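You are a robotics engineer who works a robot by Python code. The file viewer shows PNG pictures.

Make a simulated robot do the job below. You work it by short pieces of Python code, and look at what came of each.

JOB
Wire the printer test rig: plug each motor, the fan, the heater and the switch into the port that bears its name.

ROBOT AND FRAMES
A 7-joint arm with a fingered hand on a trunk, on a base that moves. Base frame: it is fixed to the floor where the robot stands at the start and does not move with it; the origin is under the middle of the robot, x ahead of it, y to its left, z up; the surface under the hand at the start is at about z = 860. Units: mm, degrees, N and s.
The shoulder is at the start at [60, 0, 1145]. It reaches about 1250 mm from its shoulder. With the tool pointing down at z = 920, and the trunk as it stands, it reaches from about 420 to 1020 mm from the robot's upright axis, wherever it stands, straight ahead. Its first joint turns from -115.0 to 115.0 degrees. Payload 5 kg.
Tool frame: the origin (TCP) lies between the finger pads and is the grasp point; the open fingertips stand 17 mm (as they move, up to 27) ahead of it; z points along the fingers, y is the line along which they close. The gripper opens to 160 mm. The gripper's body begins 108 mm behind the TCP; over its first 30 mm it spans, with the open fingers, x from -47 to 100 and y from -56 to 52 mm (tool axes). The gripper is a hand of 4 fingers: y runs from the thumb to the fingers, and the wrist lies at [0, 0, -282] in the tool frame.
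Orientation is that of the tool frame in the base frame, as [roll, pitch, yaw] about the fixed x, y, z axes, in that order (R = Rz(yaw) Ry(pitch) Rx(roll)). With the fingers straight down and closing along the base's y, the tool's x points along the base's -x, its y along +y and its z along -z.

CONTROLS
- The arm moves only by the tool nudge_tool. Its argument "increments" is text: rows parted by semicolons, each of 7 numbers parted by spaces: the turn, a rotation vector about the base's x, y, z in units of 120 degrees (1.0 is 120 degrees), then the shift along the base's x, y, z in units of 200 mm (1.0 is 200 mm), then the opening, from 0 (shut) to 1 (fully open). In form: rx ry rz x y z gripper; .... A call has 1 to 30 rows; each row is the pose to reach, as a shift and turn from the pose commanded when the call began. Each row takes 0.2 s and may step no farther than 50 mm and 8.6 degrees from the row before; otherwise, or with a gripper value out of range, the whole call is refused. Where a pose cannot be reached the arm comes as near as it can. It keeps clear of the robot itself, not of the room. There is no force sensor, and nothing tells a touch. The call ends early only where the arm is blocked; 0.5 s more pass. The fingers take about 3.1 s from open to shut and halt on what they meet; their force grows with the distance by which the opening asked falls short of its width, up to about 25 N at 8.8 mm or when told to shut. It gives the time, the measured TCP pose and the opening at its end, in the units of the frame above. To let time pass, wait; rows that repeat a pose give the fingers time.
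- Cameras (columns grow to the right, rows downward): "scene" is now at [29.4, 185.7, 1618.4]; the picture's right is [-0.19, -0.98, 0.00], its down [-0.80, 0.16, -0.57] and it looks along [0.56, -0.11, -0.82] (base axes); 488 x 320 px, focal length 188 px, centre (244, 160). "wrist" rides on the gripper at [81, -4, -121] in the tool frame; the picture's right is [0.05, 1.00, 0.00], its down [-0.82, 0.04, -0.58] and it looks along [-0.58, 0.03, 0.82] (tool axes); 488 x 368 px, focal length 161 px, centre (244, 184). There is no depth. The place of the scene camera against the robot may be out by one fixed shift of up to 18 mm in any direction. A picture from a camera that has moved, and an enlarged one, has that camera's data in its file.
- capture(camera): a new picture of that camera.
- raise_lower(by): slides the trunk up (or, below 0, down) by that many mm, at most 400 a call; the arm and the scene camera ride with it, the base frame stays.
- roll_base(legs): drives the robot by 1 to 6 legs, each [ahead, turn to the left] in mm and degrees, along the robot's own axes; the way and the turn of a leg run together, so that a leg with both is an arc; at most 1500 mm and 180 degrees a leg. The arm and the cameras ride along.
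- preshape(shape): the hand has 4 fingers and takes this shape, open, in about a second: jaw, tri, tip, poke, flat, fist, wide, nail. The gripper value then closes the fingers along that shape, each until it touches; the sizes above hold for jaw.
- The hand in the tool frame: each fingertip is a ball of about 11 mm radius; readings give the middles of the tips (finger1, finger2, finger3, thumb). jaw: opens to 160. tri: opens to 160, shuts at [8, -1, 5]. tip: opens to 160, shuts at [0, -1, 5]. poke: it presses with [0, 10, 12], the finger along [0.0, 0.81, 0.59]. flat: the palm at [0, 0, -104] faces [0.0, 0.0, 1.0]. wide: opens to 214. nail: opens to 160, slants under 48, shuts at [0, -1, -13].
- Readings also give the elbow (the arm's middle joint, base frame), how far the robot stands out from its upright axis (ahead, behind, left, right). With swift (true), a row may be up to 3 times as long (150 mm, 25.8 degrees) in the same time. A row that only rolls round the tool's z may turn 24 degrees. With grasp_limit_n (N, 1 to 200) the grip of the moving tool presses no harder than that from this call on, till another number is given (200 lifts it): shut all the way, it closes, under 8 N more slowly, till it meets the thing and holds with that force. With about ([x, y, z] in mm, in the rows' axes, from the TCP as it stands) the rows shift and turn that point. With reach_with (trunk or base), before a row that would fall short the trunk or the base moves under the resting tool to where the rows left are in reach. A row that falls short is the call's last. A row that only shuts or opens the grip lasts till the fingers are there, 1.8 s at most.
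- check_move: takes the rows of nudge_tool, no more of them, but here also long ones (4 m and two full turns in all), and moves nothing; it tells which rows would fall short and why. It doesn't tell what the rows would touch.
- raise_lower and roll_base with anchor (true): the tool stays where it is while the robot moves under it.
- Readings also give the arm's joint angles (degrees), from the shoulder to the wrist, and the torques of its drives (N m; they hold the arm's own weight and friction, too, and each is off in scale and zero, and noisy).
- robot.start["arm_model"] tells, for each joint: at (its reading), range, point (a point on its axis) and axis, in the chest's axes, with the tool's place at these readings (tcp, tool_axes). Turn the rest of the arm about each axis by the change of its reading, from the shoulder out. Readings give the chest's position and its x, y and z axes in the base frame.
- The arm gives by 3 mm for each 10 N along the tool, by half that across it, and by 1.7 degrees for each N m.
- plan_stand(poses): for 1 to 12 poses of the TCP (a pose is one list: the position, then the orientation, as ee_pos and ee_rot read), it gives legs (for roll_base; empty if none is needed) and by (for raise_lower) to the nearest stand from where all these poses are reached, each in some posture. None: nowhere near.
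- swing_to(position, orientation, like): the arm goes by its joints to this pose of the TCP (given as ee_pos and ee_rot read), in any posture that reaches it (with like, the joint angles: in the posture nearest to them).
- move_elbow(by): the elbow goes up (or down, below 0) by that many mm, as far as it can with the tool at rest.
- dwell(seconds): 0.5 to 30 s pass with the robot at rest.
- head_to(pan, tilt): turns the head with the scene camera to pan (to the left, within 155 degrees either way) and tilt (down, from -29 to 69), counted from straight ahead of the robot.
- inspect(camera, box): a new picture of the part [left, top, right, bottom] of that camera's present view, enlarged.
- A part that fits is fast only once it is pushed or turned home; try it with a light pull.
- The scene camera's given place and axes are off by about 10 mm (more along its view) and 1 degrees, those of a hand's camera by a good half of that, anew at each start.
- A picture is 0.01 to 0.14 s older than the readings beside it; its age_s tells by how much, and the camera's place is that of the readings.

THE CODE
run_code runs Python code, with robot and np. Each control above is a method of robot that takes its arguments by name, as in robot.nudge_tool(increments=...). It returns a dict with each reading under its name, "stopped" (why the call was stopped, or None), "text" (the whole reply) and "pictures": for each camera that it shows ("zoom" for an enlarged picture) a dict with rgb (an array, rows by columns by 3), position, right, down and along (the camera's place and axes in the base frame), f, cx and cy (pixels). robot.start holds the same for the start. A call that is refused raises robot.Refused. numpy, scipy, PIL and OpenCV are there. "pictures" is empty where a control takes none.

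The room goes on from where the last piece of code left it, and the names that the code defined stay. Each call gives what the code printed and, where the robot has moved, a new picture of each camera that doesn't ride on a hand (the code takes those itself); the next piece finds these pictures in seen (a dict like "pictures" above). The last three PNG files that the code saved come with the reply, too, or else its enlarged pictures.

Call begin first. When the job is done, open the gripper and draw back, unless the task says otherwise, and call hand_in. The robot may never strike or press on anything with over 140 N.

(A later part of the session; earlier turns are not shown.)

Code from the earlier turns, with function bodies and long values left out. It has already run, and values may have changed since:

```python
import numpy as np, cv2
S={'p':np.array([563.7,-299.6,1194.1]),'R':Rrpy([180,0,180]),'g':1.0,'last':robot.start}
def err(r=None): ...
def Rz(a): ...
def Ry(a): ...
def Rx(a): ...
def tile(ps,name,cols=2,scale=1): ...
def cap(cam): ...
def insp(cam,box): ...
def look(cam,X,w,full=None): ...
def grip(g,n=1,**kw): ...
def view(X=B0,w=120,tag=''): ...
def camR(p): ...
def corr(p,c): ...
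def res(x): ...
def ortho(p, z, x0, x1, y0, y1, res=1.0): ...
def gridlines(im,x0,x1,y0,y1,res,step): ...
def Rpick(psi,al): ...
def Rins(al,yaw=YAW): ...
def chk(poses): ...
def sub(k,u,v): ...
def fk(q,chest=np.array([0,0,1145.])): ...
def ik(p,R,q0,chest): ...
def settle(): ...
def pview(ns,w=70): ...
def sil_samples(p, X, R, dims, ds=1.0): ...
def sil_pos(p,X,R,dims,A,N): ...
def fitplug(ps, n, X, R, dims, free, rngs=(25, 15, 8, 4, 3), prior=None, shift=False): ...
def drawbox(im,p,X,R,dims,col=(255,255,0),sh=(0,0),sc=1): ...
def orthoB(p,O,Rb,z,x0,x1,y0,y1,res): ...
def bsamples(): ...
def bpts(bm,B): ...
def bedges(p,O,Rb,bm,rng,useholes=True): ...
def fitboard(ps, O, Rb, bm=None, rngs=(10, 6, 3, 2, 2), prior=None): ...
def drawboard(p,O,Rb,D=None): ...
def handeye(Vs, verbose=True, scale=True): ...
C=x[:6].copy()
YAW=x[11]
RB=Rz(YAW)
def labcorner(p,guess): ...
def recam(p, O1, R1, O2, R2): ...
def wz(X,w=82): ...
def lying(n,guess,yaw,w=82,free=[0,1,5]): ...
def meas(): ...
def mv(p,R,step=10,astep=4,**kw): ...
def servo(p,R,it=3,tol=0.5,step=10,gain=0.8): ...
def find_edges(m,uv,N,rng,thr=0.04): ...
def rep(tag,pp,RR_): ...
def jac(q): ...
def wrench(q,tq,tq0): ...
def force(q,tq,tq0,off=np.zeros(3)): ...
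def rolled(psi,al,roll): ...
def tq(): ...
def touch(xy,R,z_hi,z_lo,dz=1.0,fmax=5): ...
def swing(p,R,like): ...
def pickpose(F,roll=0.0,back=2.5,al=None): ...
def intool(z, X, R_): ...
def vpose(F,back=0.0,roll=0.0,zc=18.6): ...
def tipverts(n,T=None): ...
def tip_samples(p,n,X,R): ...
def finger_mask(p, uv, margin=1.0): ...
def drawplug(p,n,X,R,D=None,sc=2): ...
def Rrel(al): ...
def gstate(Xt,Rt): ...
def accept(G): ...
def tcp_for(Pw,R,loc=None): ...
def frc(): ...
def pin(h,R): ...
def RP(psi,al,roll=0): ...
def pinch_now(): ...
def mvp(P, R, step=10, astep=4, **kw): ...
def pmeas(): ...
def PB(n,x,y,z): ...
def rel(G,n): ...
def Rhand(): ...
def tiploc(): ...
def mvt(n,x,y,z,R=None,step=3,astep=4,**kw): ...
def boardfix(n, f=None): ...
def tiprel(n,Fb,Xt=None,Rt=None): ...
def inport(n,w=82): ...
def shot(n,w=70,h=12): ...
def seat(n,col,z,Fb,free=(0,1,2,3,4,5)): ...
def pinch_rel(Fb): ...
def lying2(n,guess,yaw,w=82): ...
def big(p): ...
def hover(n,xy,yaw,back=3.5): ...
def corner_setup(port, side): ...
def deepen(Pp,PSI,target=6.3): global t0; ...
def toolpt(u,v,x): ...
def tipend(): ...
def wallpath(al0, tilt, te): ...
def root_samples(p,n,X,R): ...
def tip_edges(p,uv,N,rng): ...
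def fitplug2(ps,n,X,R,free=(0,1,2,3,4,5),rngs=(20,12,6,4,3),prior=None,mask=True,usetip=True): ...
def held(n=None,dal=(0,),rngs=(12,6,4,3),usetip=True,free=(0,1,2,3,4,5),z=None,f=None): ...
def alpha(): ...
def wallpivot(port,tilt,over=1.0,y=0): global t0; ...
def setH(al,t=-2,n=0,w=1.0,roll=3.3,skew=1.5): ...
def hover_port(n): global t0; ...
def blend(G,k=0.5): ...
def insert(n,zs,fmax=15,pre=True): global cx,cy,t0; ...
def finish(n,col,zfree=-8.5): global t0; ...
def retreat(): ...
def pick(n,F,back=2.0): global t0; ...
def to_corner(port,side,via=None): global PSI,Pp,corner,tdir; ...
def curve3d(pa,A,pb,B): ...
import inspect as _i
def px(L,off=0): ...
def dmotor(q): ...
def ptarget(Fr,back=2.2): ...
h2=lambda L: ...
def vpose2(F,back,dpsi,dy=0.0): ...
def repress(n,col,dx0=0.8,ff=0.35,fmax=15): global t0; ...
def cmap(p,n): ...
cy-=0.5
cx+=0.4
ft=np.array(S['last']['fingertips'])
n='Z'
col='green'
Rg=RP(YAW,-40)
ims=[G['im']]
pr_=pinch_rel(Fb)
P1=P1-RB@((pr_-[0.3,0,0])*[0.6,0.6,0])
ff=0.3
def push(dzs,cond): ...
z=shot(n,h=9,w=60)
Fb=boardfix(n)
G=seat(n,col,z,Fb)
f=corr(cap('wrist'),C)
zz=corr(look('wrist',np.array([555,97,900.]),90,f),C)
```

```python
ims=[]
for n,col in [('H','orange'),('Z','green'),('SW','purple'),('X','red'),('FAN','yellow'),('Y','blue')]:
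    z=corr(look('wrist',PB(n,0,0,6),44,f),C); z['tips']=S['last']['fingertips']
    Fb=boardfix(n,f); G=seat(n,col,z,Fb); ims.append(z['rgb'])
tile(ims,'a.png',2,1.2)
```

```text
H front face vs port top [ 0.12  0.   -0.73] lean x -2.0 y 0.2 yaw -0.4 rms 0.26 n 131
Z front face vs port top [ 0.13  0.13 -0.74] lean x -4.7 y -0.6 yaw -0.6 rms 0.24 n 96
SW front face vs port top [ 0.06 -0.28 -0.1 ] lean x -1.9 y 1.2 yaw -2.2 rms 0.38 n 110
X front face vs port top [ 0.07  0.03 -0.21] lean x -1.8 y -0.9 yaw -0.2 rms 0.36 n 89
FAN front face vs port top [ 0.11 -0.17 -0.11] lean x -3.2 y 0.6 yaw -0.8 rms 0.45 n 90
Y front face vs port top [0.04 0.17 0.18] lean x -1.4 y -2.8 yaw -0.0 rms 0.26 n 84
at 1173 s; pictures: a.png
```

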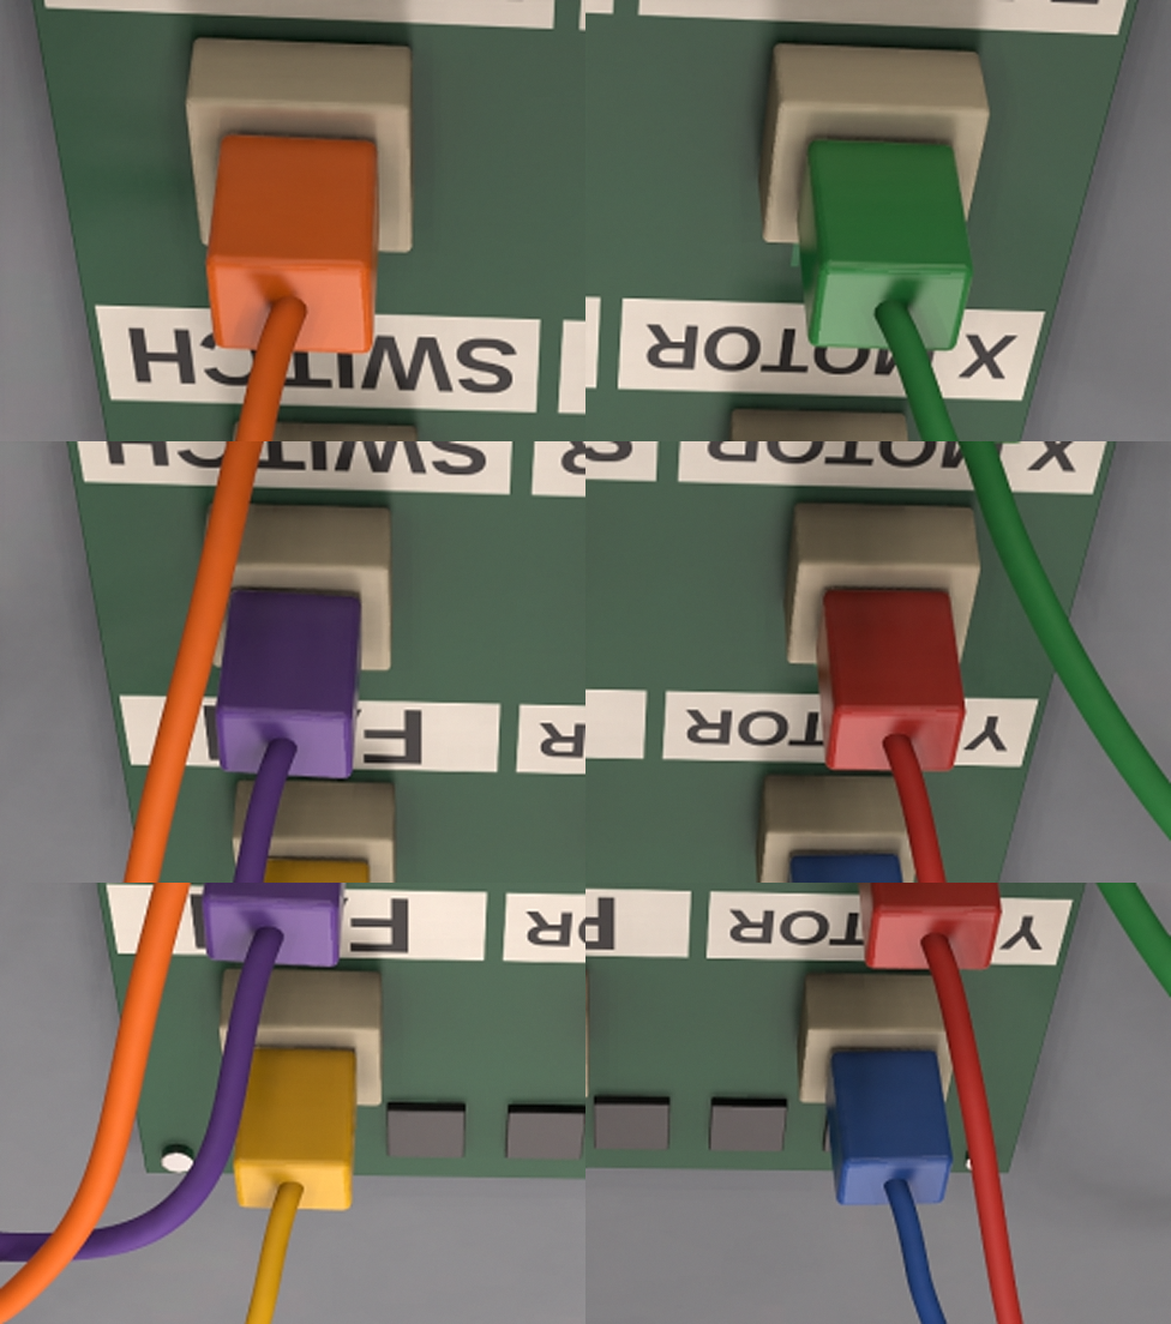

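```python
mvp((470,60,1120),RP(YAW,0),step=15); grip(1.0,3)
mvp((470,-200,1170),RP(YAW,0),step=20); robot.dwell(seconds=5); settle()
sc=insp('scene',[180,120,325,205]); sc2=insp('scene',[228,140,272,182]); w=cap('wrist')
tile([sc['rgb']],'a.png',1,2.5); tile([sc2['rgb']],'b.png',1,2.5); tile([w['rgb']],'c.png',1,2)
print(pinch_now(),S['last']['finger_gap'])
```

```text
gap 159.5 [[30.5, 125.2, -14.5], [-0.1, 90.9, 5.8], [-29.6, 122.8, -13.4], [-0.4, -93.2, 3.1]]
[ 470. -200. 1170.] 159.6
at 1186 s; pictures: scene, a.png, b.png, c.png
```

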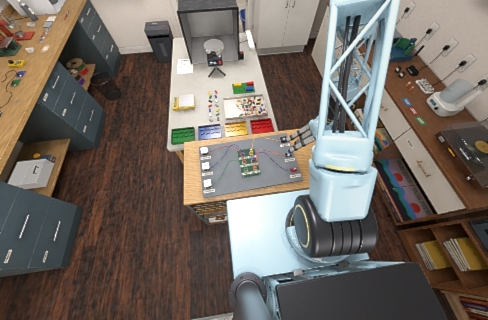

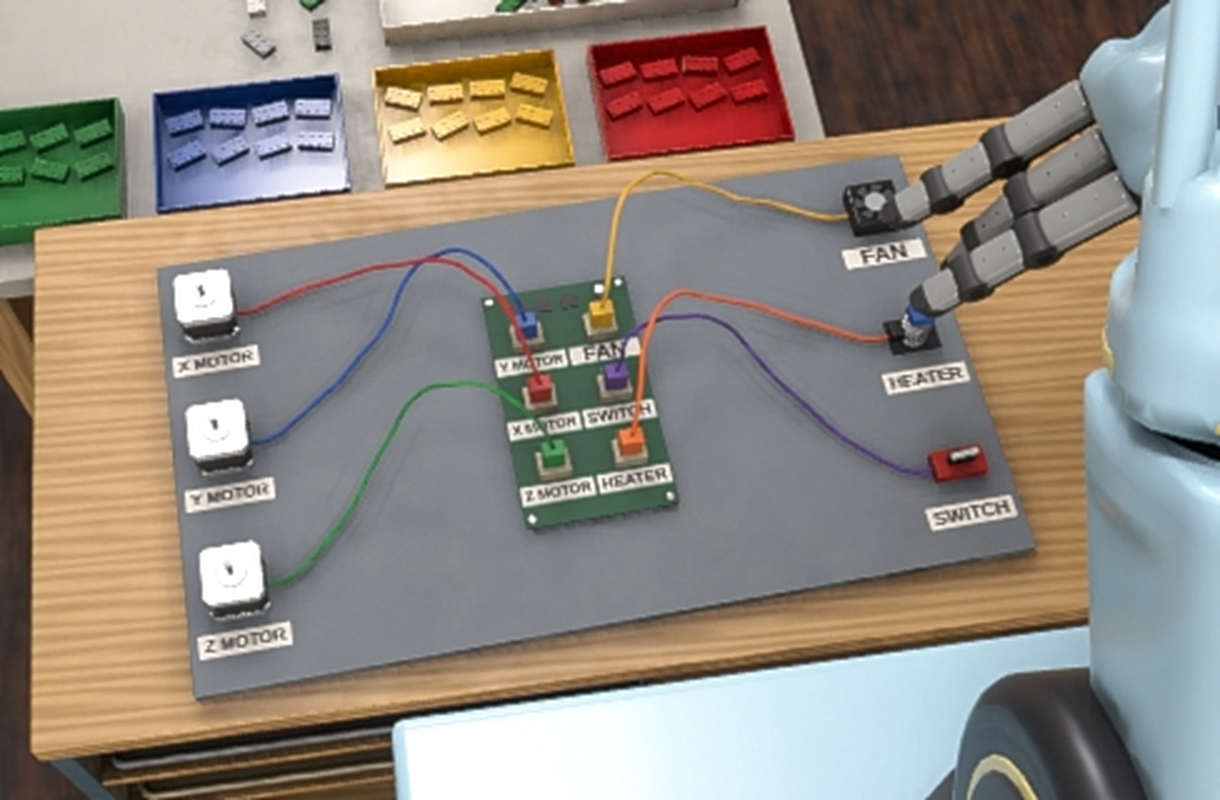

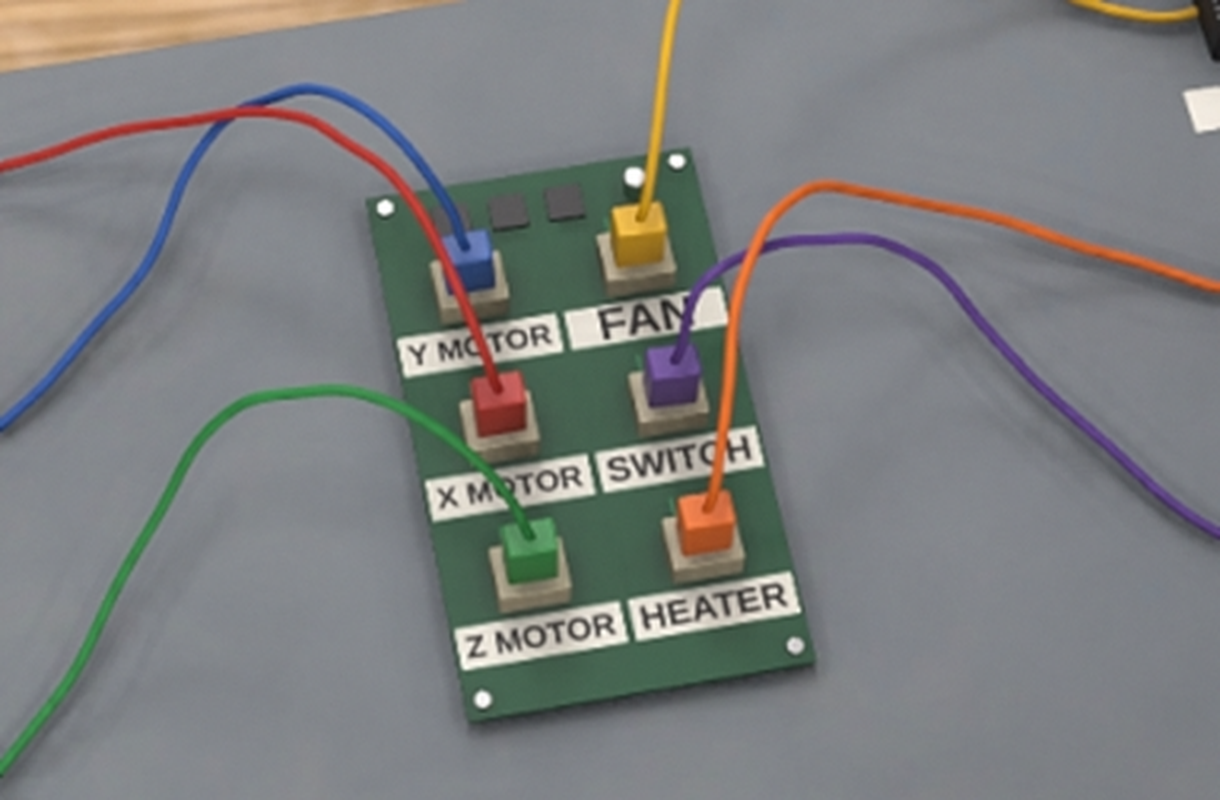

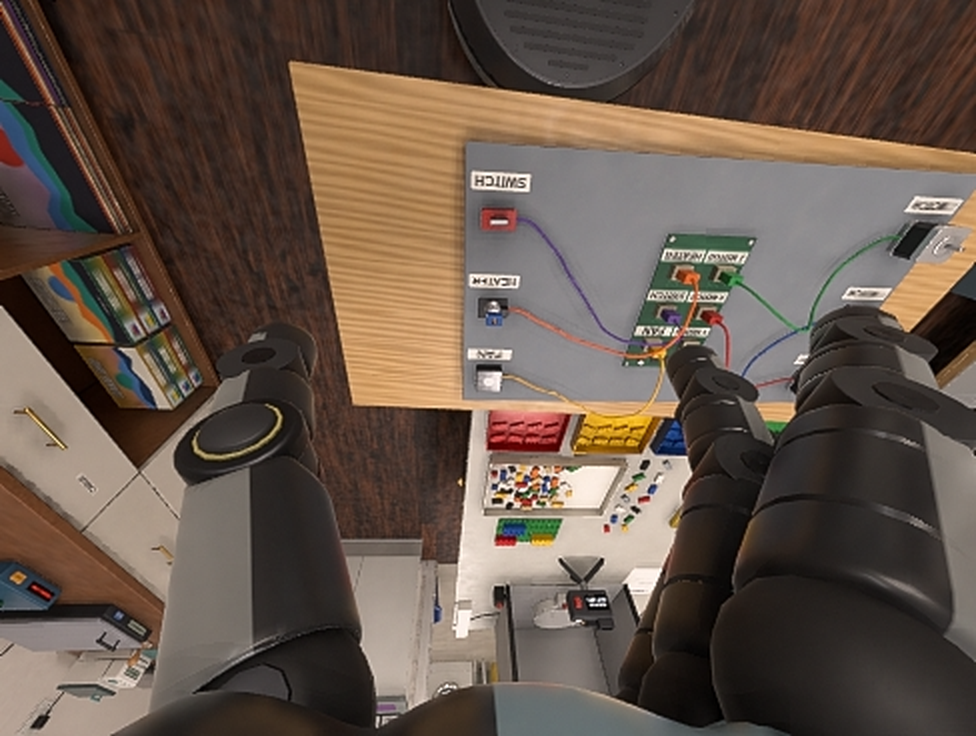

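Request:
hand_in()

```text
Handed in.
```

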